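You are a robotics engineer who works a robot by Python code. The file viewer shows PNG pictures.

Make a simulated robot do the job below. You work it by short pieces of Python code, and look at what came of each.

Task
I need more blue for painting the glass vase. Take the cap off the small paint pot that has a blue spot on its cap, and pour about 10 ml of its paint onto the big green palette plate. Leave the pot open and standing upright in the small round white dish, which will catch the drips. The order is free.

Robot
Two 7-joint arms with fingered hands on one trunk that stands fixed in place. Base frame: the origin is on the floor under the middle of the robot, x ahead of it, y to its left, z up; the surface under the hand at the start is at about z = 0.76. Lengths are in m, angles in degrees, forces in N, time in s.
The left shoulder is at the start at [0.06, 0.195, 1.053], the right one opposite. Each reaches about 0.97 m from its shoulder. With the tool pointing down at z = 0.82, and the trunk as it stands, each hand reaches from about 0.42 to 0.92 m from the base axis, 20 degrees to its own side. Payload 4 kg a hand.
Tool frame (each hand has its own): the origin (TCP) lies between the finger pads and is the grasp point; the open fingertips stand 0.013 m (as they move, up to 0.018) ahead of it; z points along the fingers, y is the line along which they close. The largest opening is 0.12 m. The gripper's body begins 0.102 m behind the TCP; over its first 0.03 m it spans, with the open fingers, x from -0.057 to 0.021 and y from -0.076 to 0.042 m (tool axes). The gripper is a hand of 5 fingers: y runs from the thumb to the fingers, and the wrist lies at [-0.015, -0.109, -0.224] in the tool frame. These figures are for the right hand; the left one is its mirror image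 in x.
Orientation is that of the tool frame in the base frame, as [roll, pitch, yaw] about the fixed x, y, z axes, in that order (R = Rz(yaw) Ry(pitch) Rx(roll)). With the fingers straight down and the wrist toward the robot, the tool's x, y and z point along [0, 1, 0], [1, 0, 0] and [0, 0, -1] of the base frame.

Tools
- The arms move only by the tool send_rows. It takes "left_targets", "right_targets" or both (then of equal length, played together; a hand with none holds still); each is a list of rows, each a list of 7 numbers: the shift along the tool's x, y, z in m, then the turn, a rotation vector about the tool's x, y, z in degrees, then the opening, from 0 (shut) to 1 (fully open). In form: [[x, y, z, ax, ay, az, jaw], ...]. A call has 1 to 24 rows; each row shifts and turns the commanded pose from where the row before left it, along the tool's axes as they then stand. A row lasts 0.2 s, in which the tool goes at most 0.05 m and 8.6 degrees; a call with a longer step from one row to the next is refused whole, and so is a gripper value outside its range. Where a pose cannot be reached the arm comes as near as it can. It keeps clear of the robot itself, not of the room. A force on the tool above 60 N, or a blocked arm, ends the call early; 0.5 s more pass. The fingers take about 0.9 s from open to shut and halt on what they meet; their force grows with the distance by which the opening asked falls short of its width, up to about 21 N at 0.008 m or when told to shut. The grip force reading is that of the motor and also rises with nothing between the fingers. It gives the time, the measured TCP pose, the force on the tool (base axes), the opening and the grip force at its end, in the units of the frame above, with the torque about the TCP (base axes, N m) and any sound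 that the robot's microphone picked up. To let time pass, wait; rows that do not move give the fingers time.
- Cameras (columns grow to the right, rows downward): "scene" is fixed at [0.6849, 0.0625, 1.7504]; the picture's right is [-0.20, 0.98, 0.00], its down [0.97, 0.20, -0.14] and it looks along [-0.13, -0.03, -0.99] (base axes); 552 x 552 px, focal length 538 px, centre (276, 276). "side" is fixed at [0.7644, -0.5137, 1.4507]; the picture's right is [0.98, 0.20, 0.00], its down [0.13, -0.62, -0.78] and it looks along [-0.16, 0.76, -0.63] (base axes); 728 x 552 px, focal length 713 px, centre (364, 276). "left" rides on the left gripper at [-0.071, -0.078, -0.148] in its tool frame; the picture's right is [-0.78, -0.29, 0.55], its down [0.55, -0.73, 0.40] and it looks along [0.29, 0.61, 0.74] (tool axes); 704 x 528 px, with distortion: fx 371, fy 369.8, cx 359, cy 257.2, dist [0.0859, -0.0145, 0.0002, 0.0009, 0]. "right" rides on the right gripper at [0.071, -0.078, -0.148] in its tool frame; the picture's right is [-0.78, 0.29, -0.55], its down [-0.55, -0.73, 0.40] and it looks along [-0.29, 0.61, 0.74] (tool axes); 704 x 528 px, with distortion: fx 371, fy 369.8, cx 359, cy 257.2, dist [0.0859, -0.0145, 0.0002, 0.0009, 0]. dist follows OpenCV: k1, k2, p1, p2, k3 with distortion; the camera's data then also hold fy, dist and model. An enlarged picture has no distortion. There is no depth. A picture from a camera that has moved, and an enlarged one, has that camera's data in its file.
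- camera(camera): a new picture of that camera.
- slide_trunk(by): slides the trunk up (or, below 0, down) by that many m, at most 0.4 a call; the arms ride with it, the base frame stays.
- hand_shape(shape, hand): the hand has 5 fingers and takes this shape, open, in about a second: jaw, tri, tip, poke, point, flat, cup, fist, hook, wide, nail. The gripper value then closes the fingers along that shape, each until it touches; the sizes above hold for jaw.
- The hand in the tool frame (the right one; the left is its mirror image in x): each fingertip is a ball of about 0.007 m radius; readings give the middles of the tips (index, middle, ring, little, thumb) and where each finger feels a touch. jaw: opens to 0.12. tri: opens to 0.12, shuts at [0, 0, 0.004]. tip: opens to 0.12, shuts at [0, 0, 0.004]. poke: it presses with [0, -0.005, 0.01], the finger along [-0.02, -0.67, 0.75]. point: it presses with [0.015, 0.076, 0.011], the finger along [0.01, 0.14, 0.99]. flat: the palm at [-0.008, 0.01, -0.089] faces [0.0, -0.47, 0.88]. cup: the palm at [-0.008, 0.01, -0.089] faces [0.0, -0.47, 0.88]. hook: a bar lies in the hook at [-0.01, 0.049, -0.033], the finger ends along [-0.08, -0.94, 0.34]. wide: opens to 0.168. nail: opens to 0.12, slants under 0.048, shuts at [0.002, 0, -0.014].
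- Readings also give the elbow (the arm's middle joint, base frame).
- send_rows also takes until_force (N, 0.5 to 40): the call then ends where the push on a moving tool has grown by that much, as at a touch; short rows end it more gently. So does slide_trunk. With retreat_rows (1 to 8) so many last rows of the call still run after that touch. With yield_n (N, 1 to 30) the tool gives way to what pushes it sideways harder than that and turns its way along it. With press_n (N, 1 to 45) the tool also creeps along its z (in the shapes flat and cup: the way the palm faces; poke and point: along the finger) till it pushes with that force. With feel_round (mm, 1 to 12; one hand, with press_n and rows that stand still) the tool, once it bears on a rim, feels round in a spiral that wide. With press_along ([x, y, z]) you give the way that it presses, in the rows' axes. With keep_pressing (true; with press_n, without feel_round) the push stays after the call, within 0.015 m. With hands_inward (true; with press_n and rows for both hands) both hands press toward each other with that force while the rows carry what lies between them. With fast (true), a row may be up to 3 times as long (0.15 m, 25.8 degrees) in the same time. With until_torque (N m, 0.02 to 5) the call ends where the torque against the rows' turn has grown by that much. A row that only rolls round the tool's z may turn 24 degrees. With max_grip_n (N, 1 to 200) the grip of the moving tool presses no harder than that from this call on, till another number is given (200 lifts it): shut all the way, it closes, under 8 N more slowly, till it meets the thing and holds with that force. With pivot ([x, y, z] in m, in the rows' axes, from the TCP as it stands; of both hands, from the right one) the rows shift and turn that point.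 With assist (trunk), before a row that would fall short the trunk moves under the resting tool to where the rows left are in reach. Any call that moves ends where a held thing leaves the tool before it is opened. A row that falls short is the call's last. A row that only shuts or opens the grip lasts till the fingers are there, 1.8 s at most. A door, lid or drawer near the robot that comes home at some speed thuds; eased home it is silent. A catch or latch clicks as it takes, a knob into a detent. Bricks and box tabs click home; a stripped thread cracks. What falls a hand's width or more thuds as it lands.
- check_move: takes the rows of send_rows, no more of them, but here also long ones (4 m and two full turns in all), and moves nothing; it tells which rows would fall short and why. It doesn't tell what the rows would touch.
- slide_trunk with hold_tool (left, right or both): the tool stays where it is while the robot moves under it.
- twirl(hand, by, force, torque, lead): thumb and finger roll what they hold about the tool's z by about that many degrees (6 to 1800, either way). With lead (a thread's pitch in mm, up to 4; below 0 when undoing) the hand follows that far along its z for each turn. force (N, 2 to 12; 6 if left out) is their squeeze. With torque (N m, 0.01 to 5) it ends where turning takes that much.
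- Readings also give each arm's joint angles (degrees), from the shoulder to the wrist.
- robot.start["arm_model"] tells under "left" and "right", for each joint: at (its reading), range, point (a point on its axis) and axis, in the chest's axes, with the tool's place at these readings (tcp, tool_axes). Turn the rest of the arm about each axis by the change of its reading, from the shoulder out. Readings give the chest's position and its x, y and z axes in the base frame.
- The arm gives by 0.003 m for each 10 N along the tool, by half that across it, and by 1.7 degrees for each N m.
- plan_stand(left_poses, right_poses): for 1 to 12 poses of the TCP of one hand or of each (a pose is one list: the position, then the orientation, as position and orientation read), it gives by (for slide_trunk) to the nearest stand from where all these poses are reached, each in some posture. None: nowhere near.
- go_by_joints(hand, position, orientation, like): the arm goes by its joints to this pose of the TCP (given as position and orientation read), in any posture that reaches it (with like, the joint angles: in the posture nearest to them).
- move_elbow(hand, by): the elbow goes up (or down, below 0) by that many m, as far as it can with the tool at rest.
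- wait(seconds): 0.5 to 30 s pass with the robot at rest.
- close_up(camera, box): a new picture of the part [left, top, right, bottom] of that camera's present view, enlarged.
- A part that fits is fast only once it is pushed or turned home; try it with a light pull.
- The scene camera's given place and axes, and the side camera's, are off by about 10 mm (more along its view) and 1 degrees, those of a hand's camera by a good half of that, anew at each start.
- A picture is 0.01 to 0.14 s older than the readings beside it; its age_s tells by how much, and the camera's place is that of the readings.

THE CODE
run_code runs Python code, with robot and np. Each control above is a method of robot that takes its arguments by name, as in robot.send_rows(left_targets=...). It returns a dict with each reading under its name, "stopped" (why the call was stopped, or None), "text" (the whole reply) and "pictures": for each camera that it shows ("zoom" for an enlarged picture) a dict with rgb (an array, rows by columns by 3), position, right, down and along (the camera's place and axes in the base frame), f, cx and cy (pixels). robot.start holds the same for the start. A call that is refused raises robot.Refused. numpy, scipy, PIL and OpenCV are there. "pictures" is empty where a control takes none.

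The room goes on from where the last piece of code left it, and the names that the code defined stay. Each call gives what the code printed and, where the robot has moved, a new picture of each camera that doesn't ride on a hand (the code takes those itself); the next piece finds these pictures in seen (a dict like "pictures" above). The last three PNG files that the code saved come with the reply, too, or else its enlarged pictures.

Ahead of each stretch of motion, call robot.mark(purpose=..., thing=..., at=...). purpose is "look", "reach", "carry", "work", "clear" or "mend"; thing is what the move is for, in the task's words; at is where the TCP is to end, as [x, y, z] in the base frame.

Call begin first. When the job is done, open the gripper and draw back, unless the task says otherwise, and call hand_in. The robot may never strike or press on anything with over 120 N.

Request:
begin()

```text
The code runs in /workdir/runs/start0.
time: 0.0
left_position: [0.5773, 0.3535, 0.9935]
left_orientation: [-179.9, 0.1, 90.0]
left_contact_force: [-0.3, -0.1, 0.5]
left_wrist_torque: [-0.04, 0.05, 0.0]
left_finger_gap: 0.1197
left_gripper_force: 0.1
left_shape: jaw
left_fingertips: [[-0.006, 0.0668, 0.0048], [0.0114, 0.0667, 0.0053], [0.0273, 0.0686, 0.0004], [0.043, 0.0692, -0.018], [-0.0002, -0.0669, 0.0015]]
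left_joint angles: [3.3, 7.2, -4.2, 115.6, -32.8, 20.1, 13.1]
left_elbow: [0.1392, 0.3232, 1.3721]
right_position: [0.4777, -0.2126, 1.0271]
right_orientation: [-179.9, -0.1, 89.9]
right_contact_force: [0.9, 0.0, -2.1]
right_wrist_torque: [0.03, 0.01, -0.02]
right_finger_gap: 0.1197
right_gripper_force: 0.1
right_shape: jaw
right_fingertips: [[0.0064, 0.0673, 0.0056], [-0.0108, 0.0671, 0.0045], [-0.0281, 0.068, 0.0004], [-0.0434, 0.0683, -0.0185], [-0.0005, -0.0672, 0.002]]
right_joint angles: [5.2, -10.0, 17.4, 139.4, -54.4, 25.6, 51.1]
right_elbow: [0.0346, -0.3021, 1.3882]
trunk travel left (down, up): [-0.475, 0.115]
chest position: [0.0013, -0.0001, 1.0523]
chest axes: [[1.0, -0.0002, -0.0012], [0.0002, 1.0, -0.0003], [0.0012, 0.0003, 1.0]]
at 0 s; pictures: scene, side
```

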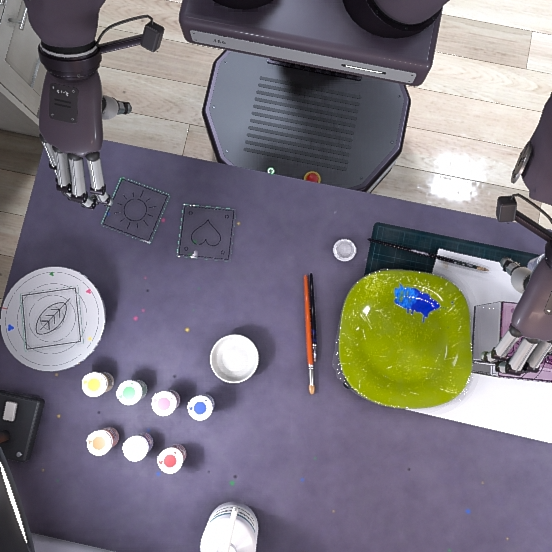

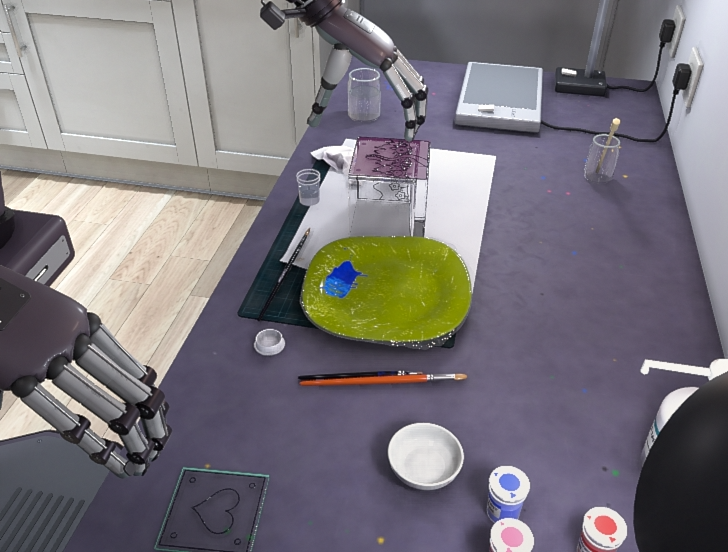

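```python
import numpy as np, cv2
from PIL import Image
print(robot.start.keys())
print(robot.start['arm_model'])
P=robot.start['pictures']
for k,v in P.items():
    print(k,{a:(b if a!='rgb' else b.shape) for a,b in v.items()})
z=robot.close_up(camera='scene',box=[60,320,280,500])
print(z['text'])
z1=z['pictures']['zoom']; print({a:(b if a!='rgb' else b.shape) for a,b in z1.items()})
z2=robot.close_up(camera='side',box=[380,400,660,552])['pictures']['zoom']
z3=robot.close_up(camera='side',box=[220,140,500,400])['pictures']['zoom']
```

```text
dict_keys(['stopped', 'text', 'time', 'left_position', 'left_orientation', 'left_contact_force', 'left_wrist_torque', 'left_finger_gap', 'left_gripper_force', 'left_shape', 'left_fingertips', 'left_joint angles', 'left_elbow', 'right_position', 'right_orientation', 'right_contact_force', 'right_wrist_torque', 'right_finger_gap', 'right_gripper_force', 'right_shape', 'right_fingertips', 'right_joint angles', 'right_elbow', 'trunk travel left (down, up)', 'chest position', 'chest axes', 'pictures', 'arm_model'])
{'left': {'at': [3.34, 7.22, -4.2, 115.65, -32.76, 20.09, 13.13], 'range': [[-129.0, 129.0], [-84.0, 118.0], [-147.0, 147.0], [2.0, 147.0], [-164.0, 164.0], [-115.0, 115.0], [-172.0, 172.0]], 'point': [[0.0589, 0.1374, -0.1557], [0.0588, 0.1944, 0.0004], [0.0719, 0.231, 0.0987], [0.1396, 0.3196, 0.3219], [0.2542, 0.3238, 0.2888], [0.4663, 0.3682, 0.1659], [0.5085, 0.3682, 0.1101]], 'axis': [[-0.0011, 0.3427, 0.9395], [-0.0578, 0.9379, -0.3421], [-0.1243, -0.3468, -0.9297], [-0.1303, 0.9345, -0.3312], [-0.8329, 0.0781, 0.5478], [0.1814, 0.9738, 0.1371], [-0.6028, 0.0, 0.7979]], 'slides': [False, False, False, False, False, False, False], 'tcp': [0.5752, 0.3532, -0.0576], 'tool_axes': [[0.0002, 1.0, 0.0002], [1.0, -0.0002, 0.0012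], [0.0012, 0.0002, -1.0]]}, 'right': {'at': [5.18, -10.03, 17.36, 139.35, -54.44, 25.63, 51.13], 'range': [[-129.0, 129.0], [-84.0, 118.0], [-147.0, 147.0], [2.0, 147.0], [-164.0, 164.0], [-115.0, 115.0], [-172.0, 172.0]], 'point': [[0.0589, -0.1379, -0.1558], [0.0588, -0.1949, 0.0003], [0.0403, -0.2291, 0.0986], [0.0335, -0.3034, 0.3367], [0.1427, -0.269, 0.3031], [0.3658, -0.2285, 0.1999], [0.4079, -0.2284, 0.144]], 'axis': [[0.0011, 0.3431, -0.9393], [0.0899, 0.9354, 0.3419], [-0.1746, -0.3231, 0.9301], [-0.2067, 0.9356, 0.2862], [0.7596, 0.3378, -0.5558], [-0.6219, 0.6275, -0.4685], [0.6024, 0.0011, -0.7982]], 'slides': [False, False, False, False, False, False, False], 'tcp': [0.4745, -0.2132, -0.0237], 'tool_axes': [[-0.0007, 1.0, 0.0009], [1.0, 0.0007, 0.0007], [0.0007, 0.0009, -1.0]]}}
scene {'position': array([0.6849, 0.0625, 1.7504]), 'right': array([-0.1994,  0.9799,  0.    ]), 'down': array([ 0.9706,  0.1975, -0.1376]), 'along': array([-0.1348, -0.0274, -0.9905]), 'f': 538.4, 'cx': 276.0, 'cy': 276.0, 'age_s': 0.087, 'rgb': (552, 552, 3)}
right {'position': array([ 0.3995, -0.1415,  1.1774]), 'right': array([ 0.2906, -0.7855,  0.5464]), 'down': array([-0.7355, -0.5487, -0.3974]), 'along': array([ 0.612 , -0.2865, -0.7372]), 'f': 371.0, 'cx': 359.0, 'cy': 257.2, 'fy': 369.8, 'dist': array([ 0.0859, -0.0145,  0.0002,  0.0009,  0.    ]), 'model': 'radial', 'age_s': 0.026, 'rgb': (528, 704, 3)}
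left {'position': array([0.5002, 0.2822, 1.1409]), 'right': array([-0.2908, -0.7857, -0.5459]), 'down': array([-0.7353,  0.5486, -0.3979]), 'along': array([ 0.6122,  0.2857, -0.7373]), 'f': 371.0, 'cx': 359.0, 'cy': 257.2, 'fy': 369.8, 'dist': array([ 0.0859, -0.0145,  0.0002,  0.0009,  0.    ]), 'model': 'radial', 'age_s': 0.047, 'rgb': (528, 704, 3)}
side {'position': array([ 0.7644, -0.5137,  1.4507]), 'right': array([0.9795, 0.2014, 0.    ]), 'down': array([ 0.1265, -0.6151, -0.7782]), 'along': array([-0.1568,  0.7623, -0.628 ]), 'f': 713.2, 'cx': 364.0, 'cy': 276.0, 'age_s': 0.096, 'rgb': (552, 728, 3)}
2.51 times; it has an f, cx and cy of its own
{'position': array([0.6849, 0.0625, 1.7504]), 'right': array([-0.1994,  0.9799,  0.    ]), 'down': array([ 0.9706,  0.1975, -0.1376]), 'along': array([-0.1348, -0.0274, -0.9905]), 'f': 1350.8, 'cx': 542.0, 'cy': -60.2, 'age_s': 0.087, 'rgb': (552, 552, 3)}
at 0 s; pictures: 002_zoom.png, 003_zoom.png, 004_zoom.png
```

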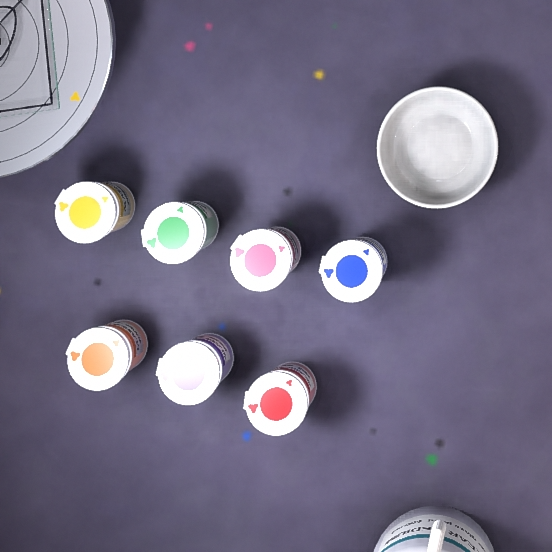

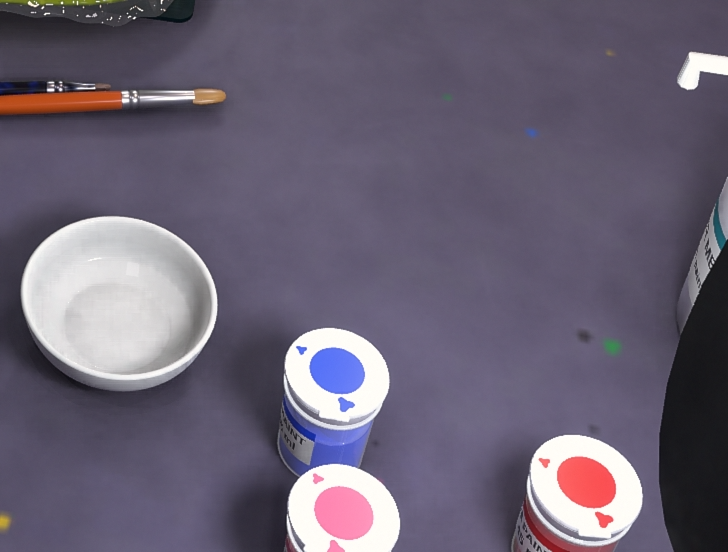

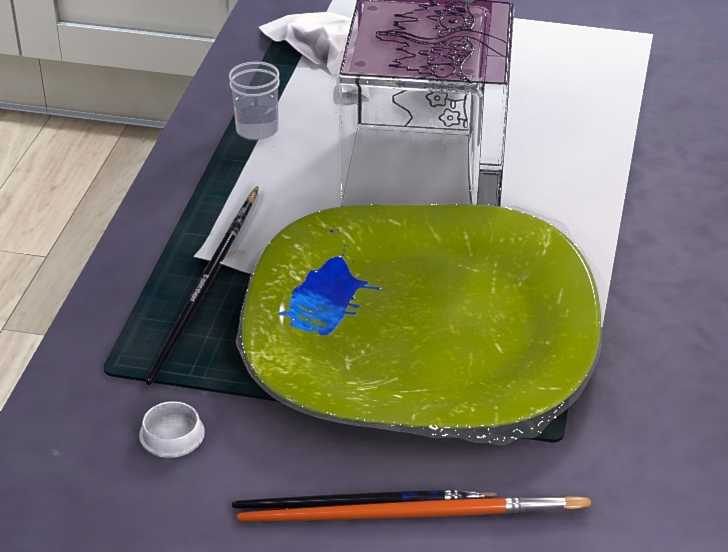

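```python
za=robot.close_up(camera='scene',box=[155,362,247,454])['pictures']['zoom']
zb=robot.close_up(camera='side',box=[450,455,571,547])['pictures']['zoom']
r=robot.camera(camera='right')['pictures']['right']
Image.fromarray(za['rgb']).save('a.png');Image.fromarray(zb['rgb']).save('b.png');Image.fromarray(r['rgb']).save('c.png')
```

```text
at 0 s; pictures: a.png, b.png, c.png
```

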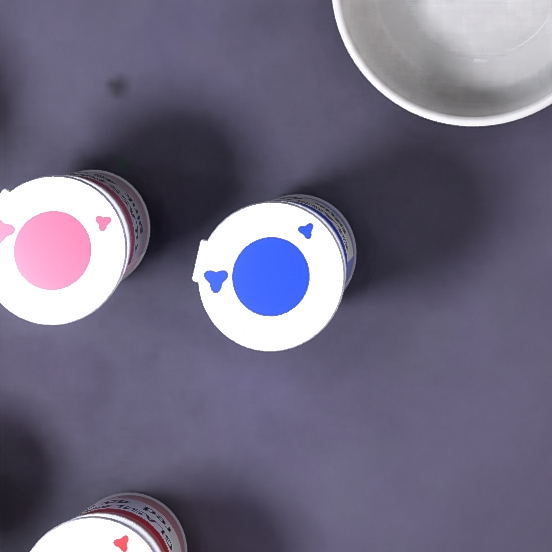

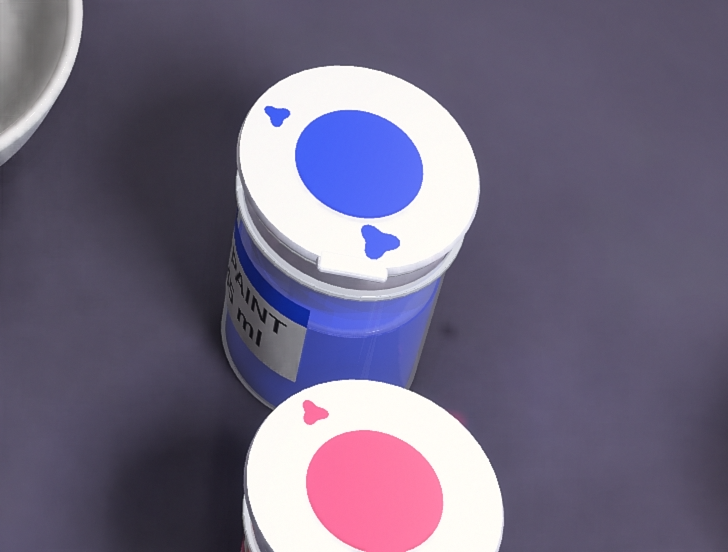

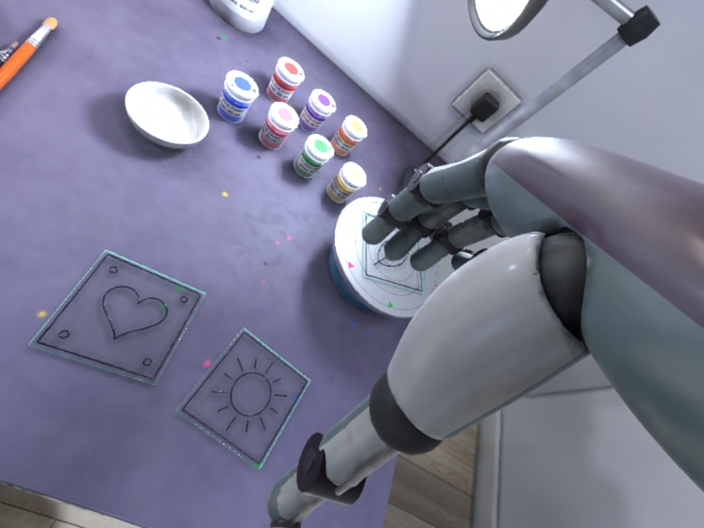

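```python
zc=robot.close_up(camera='right',box=[180,52,300,142])['pictures']['zoom']
zd=robot.close_up(camera='right',box=[110,30,390,240])['pictures']['zoom']
l=robot.camera(camera='left')['pictures']['left']
Image.fromarray(zc['rgb']).save('a.png');Image.fromarray(zd['rgb']).save('b.png');Image.fromarray(l['rgb']).save('c.png')
for q in (za,zb,zc,zd): print({a:(b if a!='rgb' else b.shape) for a,b in q.items()})
```

```text
{'position': array([0.6849, 0.0625, 1.7504]), 'right': array([-0.1994,  0.9799,  0.    ]), 'down': array([ 0.9706,  0.1975, -0.1376]), 'along': array([-0.1348, -0.0274, -0.9905]), 'f': 3230.2, 'cx': 726.0, 'cy': -516.0, 'age_s': 0.087, 'rgb': (552, 552, 3)}
{'position': array([ 0.7644, -0.5137,  1.4507]), 'right': array([0.9795, 0.2014, 0.    ]), 'down': array([ 0.1265, -0.6151, -0.7782]), 'along': array([-0.1568,  0.7623, -0.628 ]), 'f': 4279.3, 'cx': -515.0, 'cy': -1074.0, 'age_s': 0.096, 'rgb': (552, 728, 3)}
{'position': array([ 0.3995, -0.1415,  1.1774]), 'right': array([ 0.2906, -0.7855,  0.5464]), 'down': array([-0.7355, -0.5487, -0.3974]), 'along': array([ 0.612 , -0.2865, -0.7372]), 'f': 2212.7, 'cx': 1045.2, 'cy': 1197.7, 'age_s': 0.026, 'rgb': (525, 704, 3)}
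{'position': array([ 0.3995, -0.1415,  1.1774]), 'right': array([ 0.2906, -0.7855,  0.5464]), 'down': array([-0.7355, -0.5487, -0.3974]), 'along': array([ 0.612 , -0.2865, -0.7372]), 'f': 951.0, 'cx': 621.5, 'cy': 567.7, 'age_s': 0.026, 'rgb': (525, 704, 3)}
at 0 s; pictures: a.png, b.png, c.png
```

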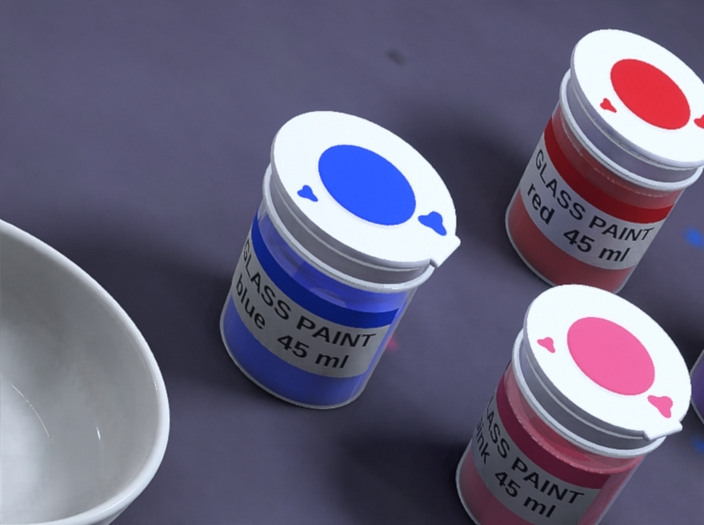

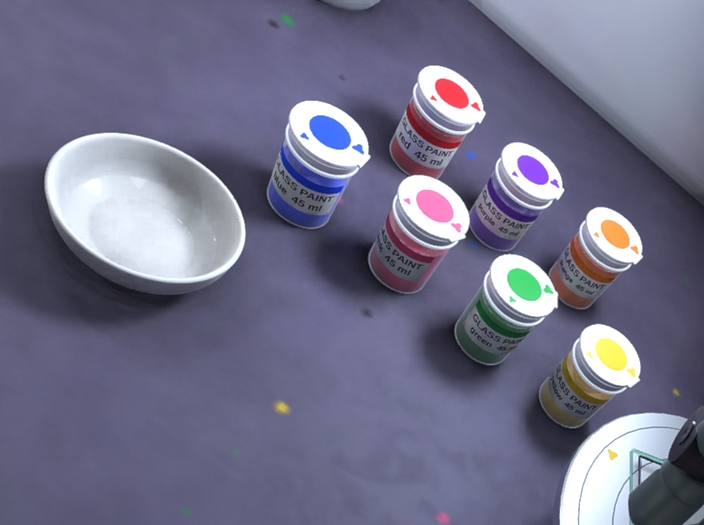

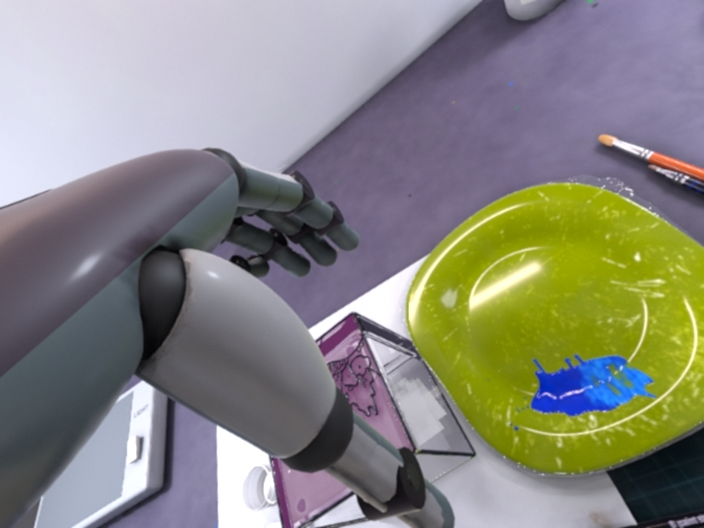

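```python
from scipy.spatial.transform import Rotation as Rot
from scipy.optimize import least_squares
np.set_printoptions(precision=4,suppress=True,linewidth=150)
def ray(c,u,v):
    if 'dist' in c and c.get('dist') is not None:
        K=np.array([[c['f'],0,c['cx']],[0,c.get('fy',c['f']),c['cy']],[0,0,1]])
        x,y=cv2.undistortPoints(np.array([[[u,v]]],float),K,np.array(c['dist']))[0,0]
    else:
        x=(u-c['cx'])/c['f'];y=(v-c['cy'])/c['f']
    d=np.array(c['along'])+x*np.array(c['right'])+y*np.array(c['down'])
    return np.array(c['position']),d/np.linalg.norm(d)
def onz(c,u,v,z):
    o,d=ray(c,u,v);return o+d*(z-o[2])/d[2]
def tri(*obs):
    A=np.zeros((3,3));b=np.zeros(3);R=[]
    for c,u,v in obs:
        o,d=ray(c,u,v);M=np.eye(3)-np.outer(d,d);A+=M;b+=M@o;R.append((o,M))
    p=np.linalg.solve(A,b)
    return p,[round(float(np.linalg.norm(M@(p-o))),4) for o,M in R]
def proj(c,p):
    p=np.atleast_2d(p)-c['position'];x=p@c['right'];y=p@c['down'];z=p@c['along'];x=x/z;y=y/z
    if 'dist' in c and c.get('dist') is not None:
        k1,k2,p1,p2,k3=c['dist'];r2=x*x+y*y;s=1+k1*r2+k2*r2*r2
        x,y=x*s+2*p1*x*y+p2*(r2+2*x*x),y*s+p1*(r2+2*y*y)+2*p2*x*y
    return np.c_[c['cx']+c['f']*x,c['cy']+c.get('fy',c['f'])*y]
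S=P['scene'];D=P['side']
print('blue',tri((za,271,276.5),(zb,359,164),(zc,367,183)))
print(tri((za,271,276.5),(zb,359,164)),tri((za,271,276.5),(zc,367,183)),tri((zb,359,164),(zc,367,183)))
print('pink',tri((za,52.5,250),(zb,374.5,491),(zc,611,357)))
print('red',tri((z1,276,404),(z2,586,482),(zc,650,94)))
print('yellow dot',tri((z1,319.5,74.5),(z2,3,522),(zd,282,407)))
print('green dot',tri((z1,432,459),(z2,612,346),(zd,288,20)))
print('brush tip',tri((S,311.5,393),(z2,226,96),(r,53,18),(l,599,138)))
```

```text
blue (array([ 0.8154, -0.045 ,  0.8212]), [0.0112, 0.0101, 0.0065])
(array([ 0.8151, -0.0447,  0.8094]), [0.0093, 0.0093]) (array([ 0.8026, -0.0433,  0.8381]), [0.0017, 0.0017]) (array([ 0.8255, -0.0427,  0.8157]), [0.0046, 0.0046])
pink (array([ 0.8208, -0.1069,  0.8205]), [0.0114, 0.01, 0.0067])
red (array([ 0.9097, -0.0756,  0.8208]), [0.0113, 0.0104, 0.007])
yellow dot (array([ 0.6921, -0.1045,  0.767 ]), [0.0123, 0.0098, 0.0071])
green dot (array([0.9368, 0.0311, 0.768 ]), [0.012, 0.0109, 0.0066])
brush tip (array([0.7566, 0.1384, 0.7745]), [0.0115, 0.011, 0.0068, 0.0025])
at 0 s; pictures: none, as the robot has not moved
```

```python
def Rof(o): return Rot.from_euler('xyz',o,degrees=True).as_matrix()
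st=robot.start
def tips(st,h):
    return np.array(st[h+'_position'])+np.array(st[h+'_fingertips'])@Rof(st[h+'_orientation']).T
def zoom(cam,box): return robot.close_up(camera=cam,box=[int(round(b)) for b in box])['pictures']['zoom']
def draw(c,pts,rad=None,col=(255,0,0),img=None):
    im=np.ascontiguousarray(c['rgb'].copy()) if img is None else img
    for p in np.atleast_2d(pts):
        u,v=proj(c,p)[0]
        if not(abs(u)<5000 and abs(v)<5000): continue
        rr=2 if rad is None else rad*c['f']/((p-c['position'])@c['along'])
        cv2.circle(im,(int(round(u*16)),int(round(v*16))),int(rr*16),col,1,cv2.LINE_AA,4)
    return im
def save(im,n): Image.fromarray(im).save(n)
def hcat(*ims):
    H=max(i.shape[0] for i in ims)
    return np.hstack([np.pad(i,((0,H-i.shape[0]),(0,0),(0,0))) for i in ims])
TR=tips(st,'right');TL=tips(st,'left')
f1=zoom('scene',[30,90,150,215]);f2=zoom('scene',[460,245,552,385])
f3=zoom('side',[20,360,200,496]);f4=zoom('side',[290,40,440,153])
f5=zoom('right',[330,160,500,300]);f6=zoom('left',[210,170,380,300])
save(hcat(draw(f1,TR,.007),draw(f2,TL,.007)),'a.png')
save(hcat(draw(f3,TR,.007),draw(f4,TL,.007)),'b.png')
save(hcat(draw(f5,TR,.007),draw(f6,TL,.007)),'c.png')
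```

```text
at 0 s; pictures: a.png, b.png, c.png
```

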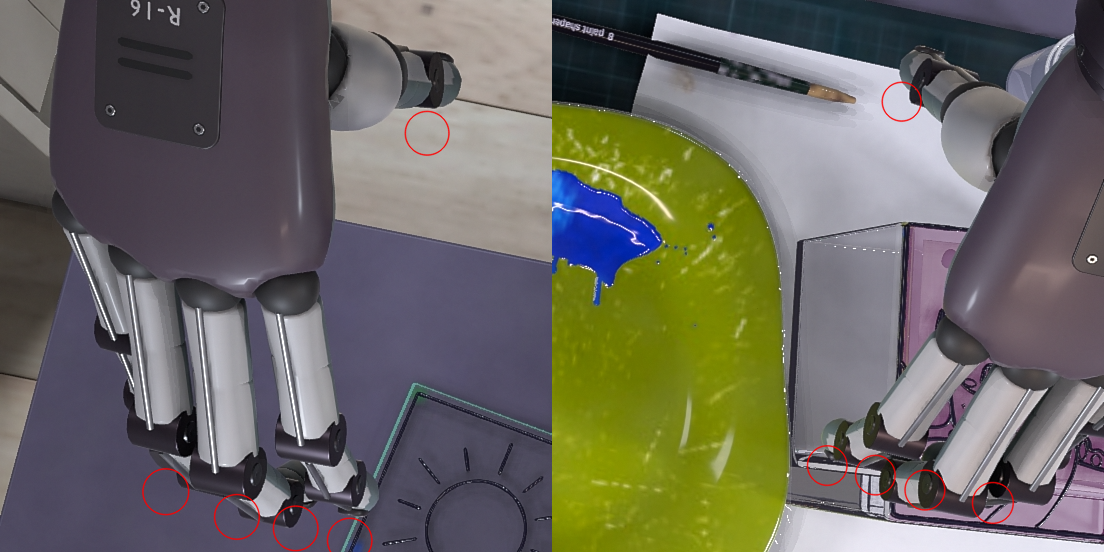

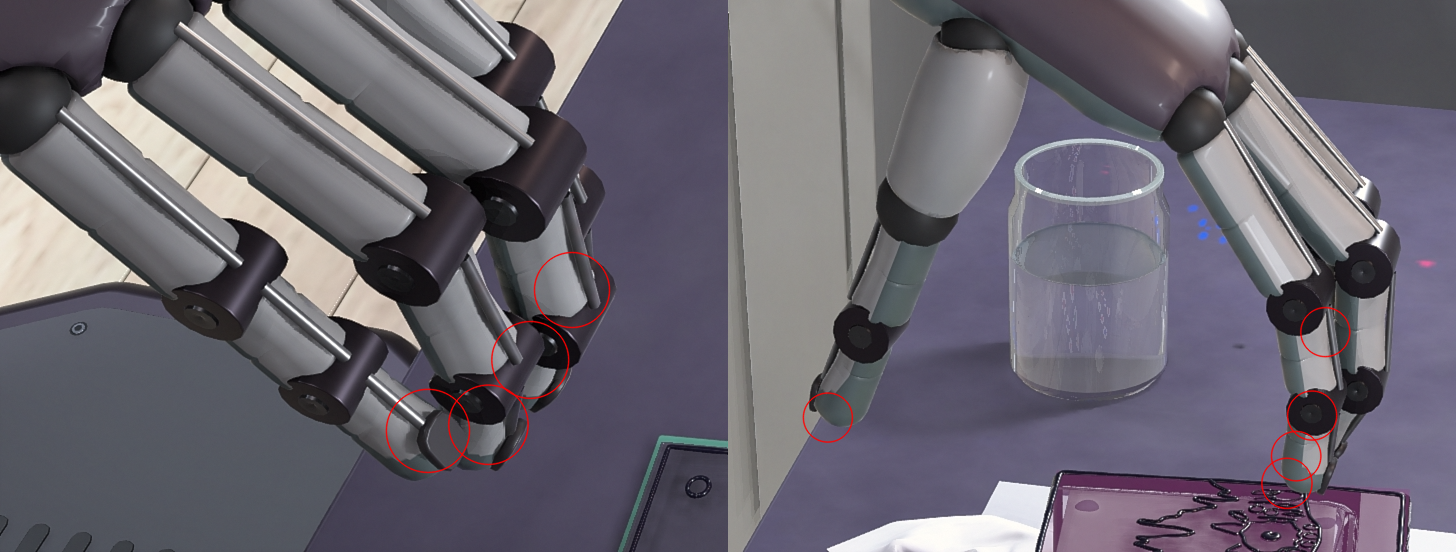

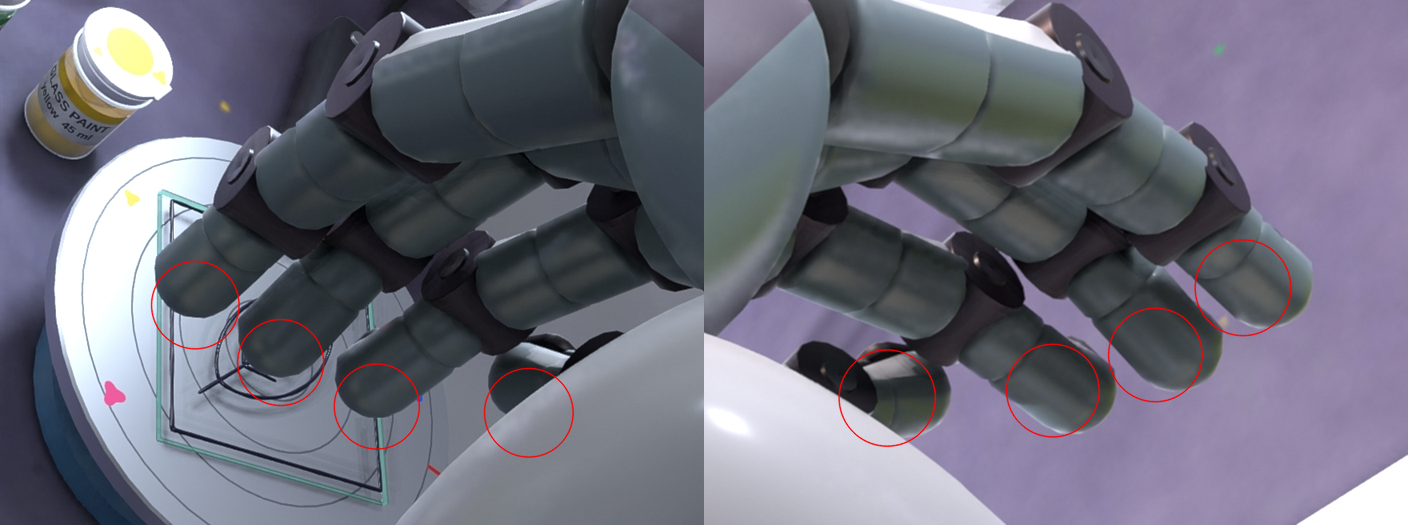

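```python
g1=zoom('scene',[300,400,552,552]); g2=zoom('side',[480,140,728,328]); g3=zoom('left',[390,0,704,235])
save(g1['rgb'],'a.png');save(g2['rgb'],'b.png');save(g3['rgb'],'c.png')
```

```text
at 0 s; pictures: a.png, b.png, c.png
```

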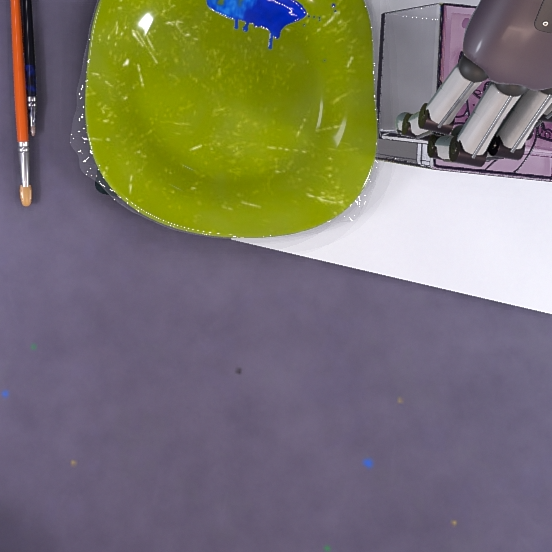

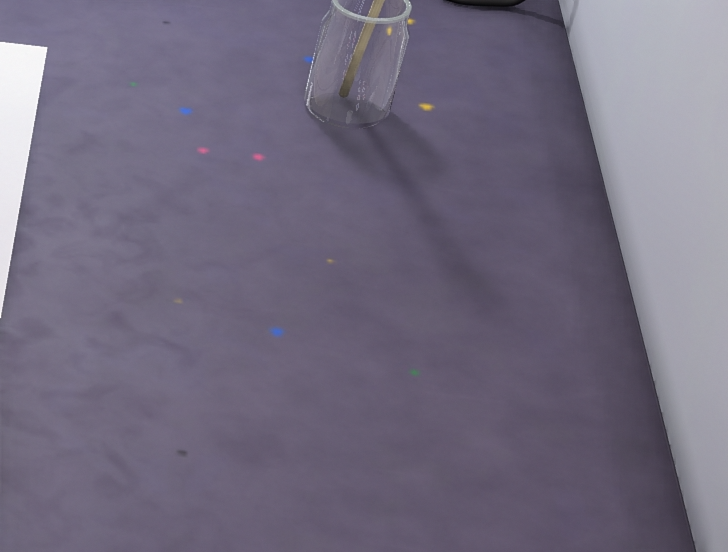

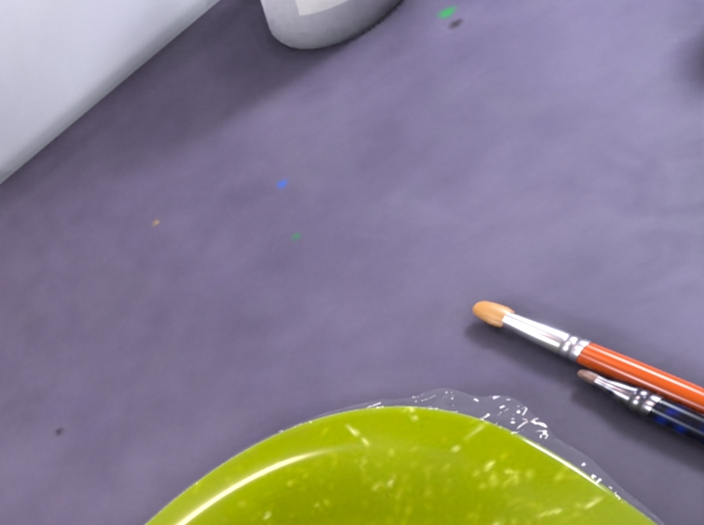

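```python
h1=zoom('scene',[90,165,270,345]); h2=zoom('side',[140,420,400,552]); h3=zoom('right',[20,180,340,480])
h4=zoom('scene',[290,220,510,440]); h5=zoom('left',[480,120,704,480])
save(hcat(h1['rgb'],h2['rgb']),'a.png');save(h3['rgb'],'b.png');save(hcat(h4['rgb'],h5['rgb']),'c.png')
```

```text
at 0 s; pictures: a.png, b.png, c.png
```

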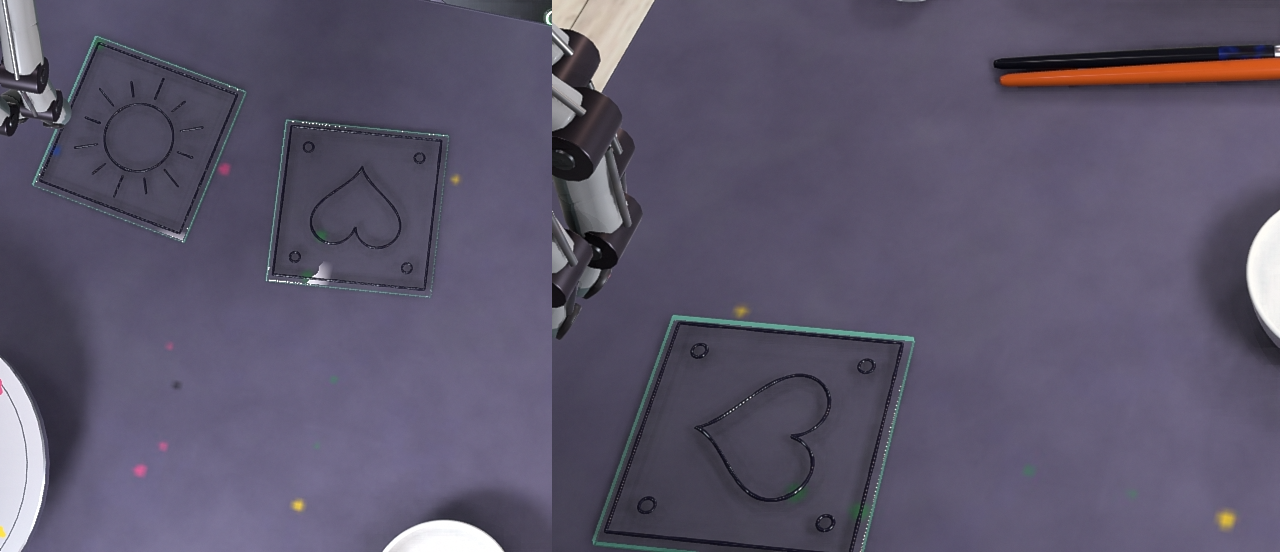

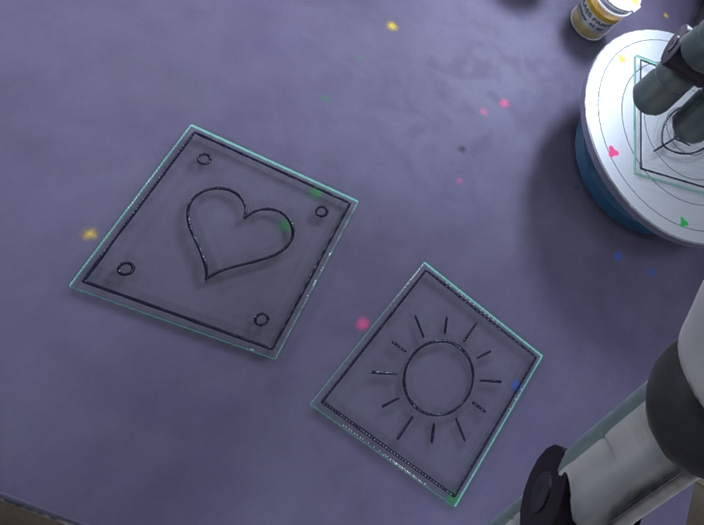

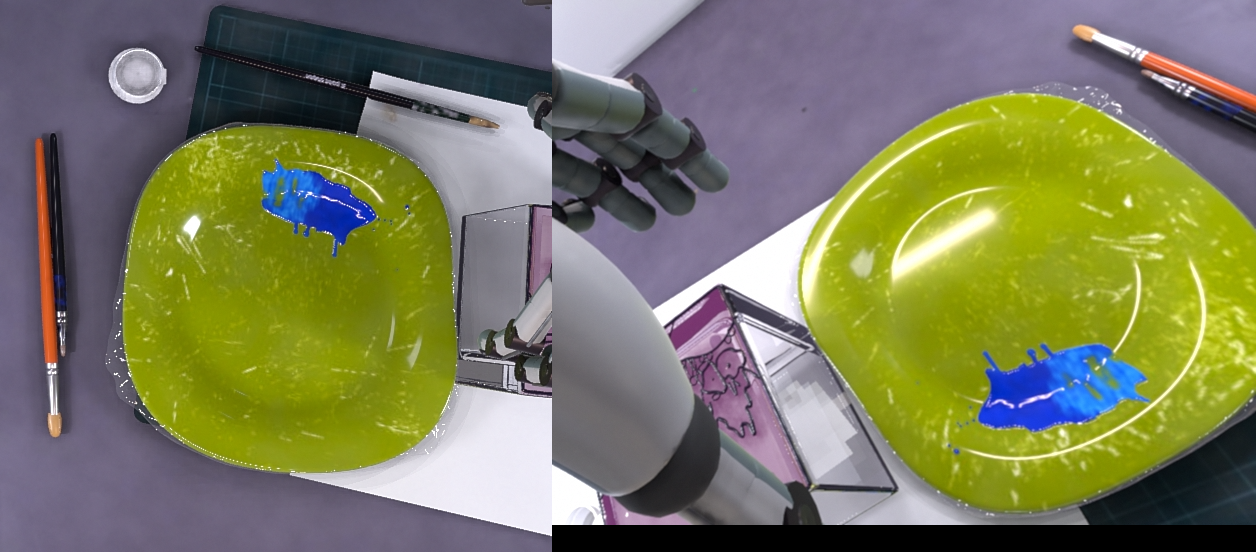

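```python
k1=zoom('side',[210,296,331,388]);k2=zoom('side',[250,143,371,235]);k3=zoom('scene',[299,204,391,296])
save(k1['rgb'],'a.png');save(k2['rgb'],'b.png');save(k3['rgb'],'c.png')
# observations: name -> list of (camname, picture, u, v, sigma px)
OBS={}
def ob(n,*a): OBS.setdefault(n,[]).extend(a)
KNOWN={'Rth':TR[4],'Rix':TR[0],'Rmi':TR[1],'Rri':TR[2],'Rli':TR[3],'Lth':TL[4],'Lix':TL[0],'Lmi':TL[1],'Lri':TL[2]}
ob('Rth',('scene',f1,440,82,5));ob('Rix',('scene',f1,357,495,5),('right',f5,197,276,4));ob('Rmi',('right',f5,281,335,4));ob('Rri',('right',f5,378,377,4),('side',f3,482,437,8));ob('Rli',('side',f3,417,441,7))
ob('Lth',('scene',f2,369,68,5),('side',f4,114,402,4));ob('Lix',('scene',f2,288,440,5),('side',f4,578,469,4),('left',f6,563,281,4));ob('Lmi',('left',f6,473,345,4));ob('Lri',('left',f6,364,388,4))
ob('c_blue',('scene',za,271,276.5,1.5),('side',zb,359,164,1.5),('right',zc,367,183,1.5))
ob('c_pink',('scene',za,52.5,250,1.5),('side',zb,374.5,491,1.5),('right',zc,611,357,1.5))
ob('c_red',('scene',z1,276,404,1),('side',z2,586,482,1),('right',zc,650,94,1.5))
ob('c_green',('scene',z1,173,233,1),('right',zd,524,284,1));ob('c_yel',('scene',z1,85,212,1),('right',zd,611,354,1));ob('c_or',('scene',z1,97.5,359,1),('right',zd,615,234,1))
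ob('t_y1',('scene',h1,298,505.5,1),('side',h2,1226.5-552,520,1),('right',h3,392,26,1))
ob('t_y2',('scene',h1,455.5,179.5,1),('side',h2,741-552,311.5,1),('right',h3,90.5,234,1))
ob('t_g1',('scene',z1,432,459.5,1),('side',z2,612,346.5,1),('right',zd,288,20,1),('left',g3,448,12,1))
ob('t_k1',('scene',z1,439.5,443,1),('side',z2,584,336,1),('right',zd,273.5,23.5,1),('left',g3,456.5,23.5,1))
ob('t_p1',('scene',h1,140,470.5,1),('right',h3,504.5,103.5,1));ob('t_p2',('scene',h1,224.5,169,1),('right',h3,362.5,324,1))
ob('t_b1',('scene',g1,4.5,394,1),('side',z2,531,132,1),('left',g3,282,183.5,1))
ob('t_y3',('scene',g1,73.5,462.5,1),('side',z2,610.5,52.5,1),('left',g3,156,222.5,1))
ob('t_g2',('scene',g1,34,346.5,1),('side',z2,448,98,1),('left',g3,295.5,236.5,1))
ob('t_k2',('scene',g1,239,371,1),('side',g2,182,452.5,1),('left',g3,59,431.5,1))
ob('t_b2',('scene',g1,368,463,1),('side',g2,277.5,331.5,1));ob('t_y4',('scene',g1,454.5,522.5,1),('side',g2,330.5,261,1))
ob('o1',('scene',h1,419.5,158,1),('side',h2,699.5-552,350.5,1),('right',h3,126,268.5,1))
ob('o2',('scene',h1,308.5,147,1),('side',h2,647-552,505,1),('right',h3,261.5,319.5,1))
ob('o3',('scene',h1,295,257,1),('side',h2,825.5-552,522.5,1),('right',h3,321.5,212,1))
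ob('o4',('scene',h1,407,268,1),('side',h2,866.5-552,366,1),('right',h3,204.5,159,1))
ob('pl1',('scene',h4,407.5,207.5,1),('side',z3,332.5,231,1),('left',h5,956-552,451.5,1))
ob('pl2',('scene',h4,335,254,1.5),('side',z3,378,289,1.5),('left',h5,986-552,354,1.5))
CN=['scene','side','right','left']
def axes(c): return np.c_[c['right'],c['down'],c['along']]
def corr(c,x):
    A=axes(c);U,_,Vt=np.linalg.svd(A);A=U@Vt
    c2=dict(c);A2=A@Rot.from_rotvec(x[3:]).as_matrix()
    c2['position']=c['position']+A@x[:3];c2['right'],c2['down'],c2['along']=A2.T
    return c2
CAL={n:np.zeros(6) for n in CN}
def C(c,n): return corr(c,CAL[n])
def bundle(verbose=True):
    global PT,ZT
    names=[n for n in OBS if n not in KNOWN]
    p0=[tri(*[(C(c,cn),u,v) for cn,c,u,v,s in OBS[n]])[0] for n in names]
    x0=np.r_[np.concatenate([CAL[n] for n in CN]),0.76,np.ravel(p0)]
    def f(x,det=False):
        cal={n:x[6*i:6*i+6] for i,n in enumerate(CN)};zt=x[24];pts=dict(KNOWN);pts.update({n:x[25+3*i:28+3*i] for i,n in enumerate(names)})
        r=[];dd={}
        for n in CN:
            sp,sr=(0.009,np.radians(0.8)) if n in('scene','side') else (0.005,np.radians(0.5))
            r+=list(cal[n][:3]/sp)+list(cal[n][3:]/sr)
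        r.append((zt-0.76)/0.005)
        for n in OBS:
            for cn,c,u,v,s in OBS[n]:
                e=(proj(corr(c,cal[cn]),pts[n])[0]-[u,v])/s;r+=list(e);dd.setdefault(n,[]).append((cn,round(float(np.linalg.norm(e)),1)))
            if n.startswith('t_'): r.append((pts[n][2]-zt)/0.0003)
        return (pts,dd) if det else np.array(r)
    s=least_squares(f,x0,loss='soft_l1',f_scale=2,x_scale=0.01)
    for i,n in enumerate(CN): CAL[n]=s.x[6*i:6*i+6]
    ZT=s.x[24];PT,dd=f(s.x,True)
    sd=np.sqrt(np.diag(np.linalg.inv(s.jac.T@s.jac)))
    print('table',ZT,sd[24],'cost',s.cost)
    for n in CN: print(n,CAL[n][:3],np.degrees(CAL[n][3:]))
    if verbose:
        for n in OBS: print(n,PT[n],dd[n], sd[25+3*names.index(n):28+3*names.index(n)] if n=='c_blue' else '')
bundle()
```

```text
table 0.7606088109447533 0.0011506327962306894 cost 9.9681844209805
scene [0.0011 0.0017 0.0052] [-0.8291 -0.3991 -0.2766]
side [-0.0003 -0.0035  0.0096] [-0.3203 -0.1945 -0.2855]
right [-0.0007  0.0032  0.0019] [-0.385   0.1833 -0.342 ]
left [-0.0029 -0.0004  0.0022] [-0.3227 -0.1211 -0.2386]
Rth [ 0.4105 -0.213   1.0252] [('scene', 0.6)] 
Rix [ 0.545  -0.2063  1.0214] [('scene', 0.4), ('right', 0.4)] 
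Rmi [ 0.5448 -0.2235  1.0225] [('right', 0.3)] 
Rri [ 0.5457 -0.2408  1.0265] [('right', 0.5), ('side', 0.2)] 
Rli [ 0.546  -0.2562  1.0454] [('side', 0.5)] 
Lth [0.5104 0.3533 0.9921] [('scene', 0.4), ('side', 0.3)] 
Lix [0.6441 0.3475 0.9886] [('scene', 1.0), ('side', 0.3), ('left', 0.5)] 
Lmi [0.644  0.3649 0.9881] [('left', 0.8)] 
Lri [0.6459 0.3808 0.9929] [('left', 1.5)] 
c_blue [ 0.8203 -0.045   0.815 ] [('scene', 0.2), ('side', 0.7), ('right', 0.9)] [0.001  0.0006 0.0011]
c_pink [ 0.8259 -0.107   0.8149] [('scene', 0.1), ('side', 0.4), ('right', 0.4)] 
c_red [ 0.9149 -0.0751  0.815 ] [('scene', 0.3), ('side', 0.1), ('right', 0.2)] 
c_green [ 0.8204 -0.1688  0.8154] [('scene', 0.3), ('right', 0.3)] 
c_yel [ 0.8191 -0.2307  0.8155] [('scene', 0.1), ('right', 0.1)] 
c_or [ 0.9113 -0.1989  0.8152] [('scene', 0.0), ('right', 0.0)] 
t_y1 [ 0.697  -0.1056  0.7606] [('scene', 0.2), ('side', 0.3), ('right', 0.3)] 
t_y2 [ 0.485  -0.056   0.7607] [('scene', 0.1), ('side', 0.3), ('right', 0.4)] 
t_g1 [0.9424 0.0319 0.7606] [('scene', 0.7), ('side', 0.2), ('right', 0.5), ('left', 0.2)] 
t_k1 [0.9306 0.035  0.7606] [('scene', 0.2), ('side', 0.2), ('right', 0.2), ('left', 0.3)] 
t_p1 [ 0.696  -0.2026  0.7606] [('scene', 0.3), ('right', 0.3)] 
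t_p2 [ 0.5072 -0.1953  0.7606] [('scene', 0.1), ('right', 0.1)] 
t_b1 [0.9112 0.1521 0.7607] [('scene', 0.8), ('side', 0.6), ('left', 0.4)] 
t_y3 [0.9521 0.2159 0.7606] [('scene', 0.4), ('side', 0.4), ('left', 0.2)] 
t_g2 [0.871  0.1673 0.7605] [('scene', 0.6), ('side', 0.9), ('left', 0.4)] 
t_k2 [0.8551 0.3324 0.7607] [('scene', 0.2), ('side', 0.3), ('left', 0.3)] 
t_b2 [0.9037 0.4454 0.7606] [('scene', 0.2), ('side', 0.3)] 
t_y4 [0.9341 0.5193 0.7606] [('scene', 0.1), ('side', 0.1)] 
o1 [ 0.4774 -0.0797  0.765 ] [('scene', 0.1), ('side', 0.1), ('right', 0.1)] 
o2 [ 0.4843 -0.1473  0.7647] [('scene', 0.1), ('side', 0.1), ('right', 0.1)] 
o3 [ 0.5519 -0.1401  0.7645] [('scene', 0.2), ('side', 0.3), ('right', 0.5)] 
o4 [ 0.545  -0.0727  0.7648] [('scene', 0.3), ('side', 0.0), ('right', 0.2)] 
pl1 [0.5525 0.3516 0.7827] [('scene', 0.3), ('side', 0.2), ('left', 0.1)] 
pl2 [0.5948 0.3101 0.7688] [('scene', 0.5), ('side', 0.2), ('left', 0.3)]
at 0 s; pictures: a.png, b.png, c.png
```

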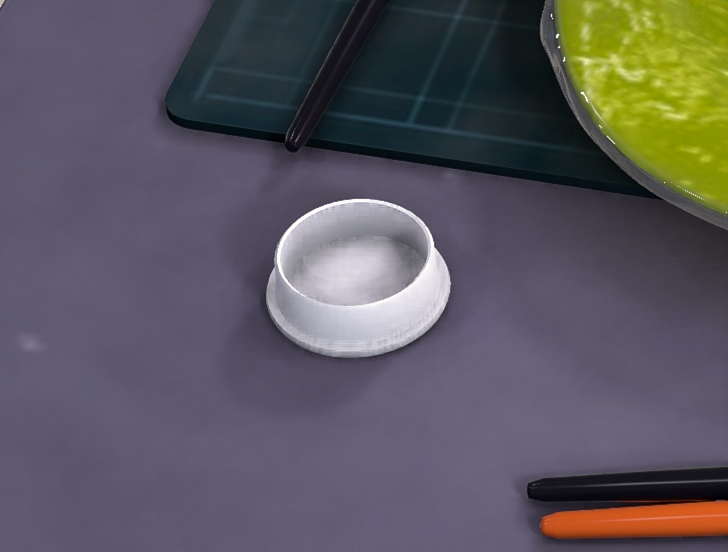

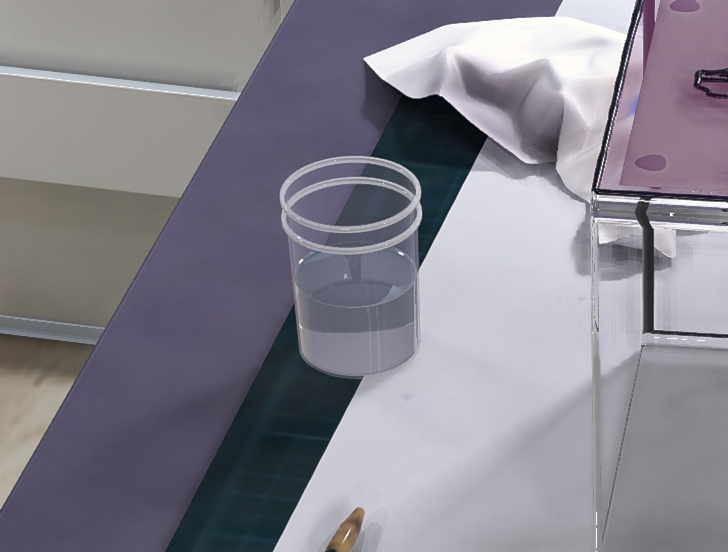

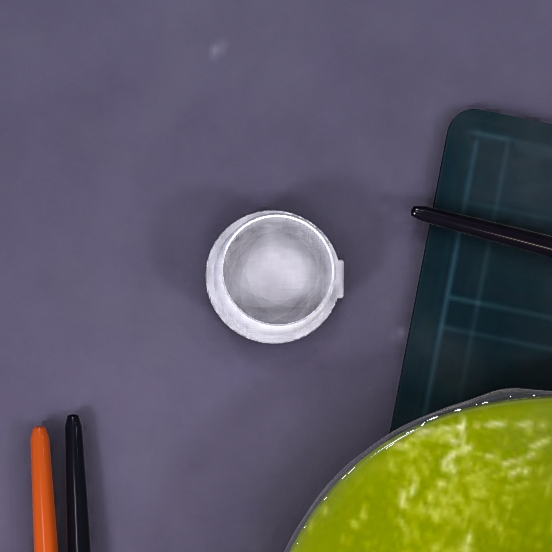

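```python
def up(c,box,k):
    x0,y0,x1,y1=box;c2=dict(c);im=c['rgb'][y0:y1,x0:x1]
    c2['rgb']=cv2.resize(im,None,fx=k,fy=k,interpolation=cv2.INTER_CUBIC)
    c2['f']=c['f']*k;c2['cx']=(c['cx']-x0+.5)*k-.5;c2['cy']=(c['cy']-y0+.5)*k-.5
    if 'fy' in c: c2['fy']=c['fy']*k
    return c2
def circ(cen,r,R=np.eye(3),n=90):
    t=np.linspace(0,2*np.pi,n);return np.array(cen)+(np.c_[r*np.cos(t),r*np.sin(t),0*t])@R.T
def dline(c,pts,img=None,col=(255,0,0),dots=False):
    im=np.ascontiguousarray(c['rgb'].copy()) if img is None else img
    q=proj(c,pts)
    if dots:
        for u,v in q: cv2.circle(im,(int(u*16),int(v*16)),12,col,-1,cv2.LINE_AA,4)
    else: cv2.polylines(im,[np.round(q*16).astype(np.int32)],False,col,1,cv2.LINE_AA,4)
    return im
ua=up(C(zc,'right'),(200,95,480,425),3); ub=up(C(zb,'side'),(200,50,500,420),2.7)
save(ua['rgb'],'a.png');save(ub['rgb'],'b.png')
uk=up(C(k2,'side'),(260,140,450,390),4);save(uk['rgb'],'c.png')
```

```text
at 0 s; pictures: a.png, b.png, c.png
```

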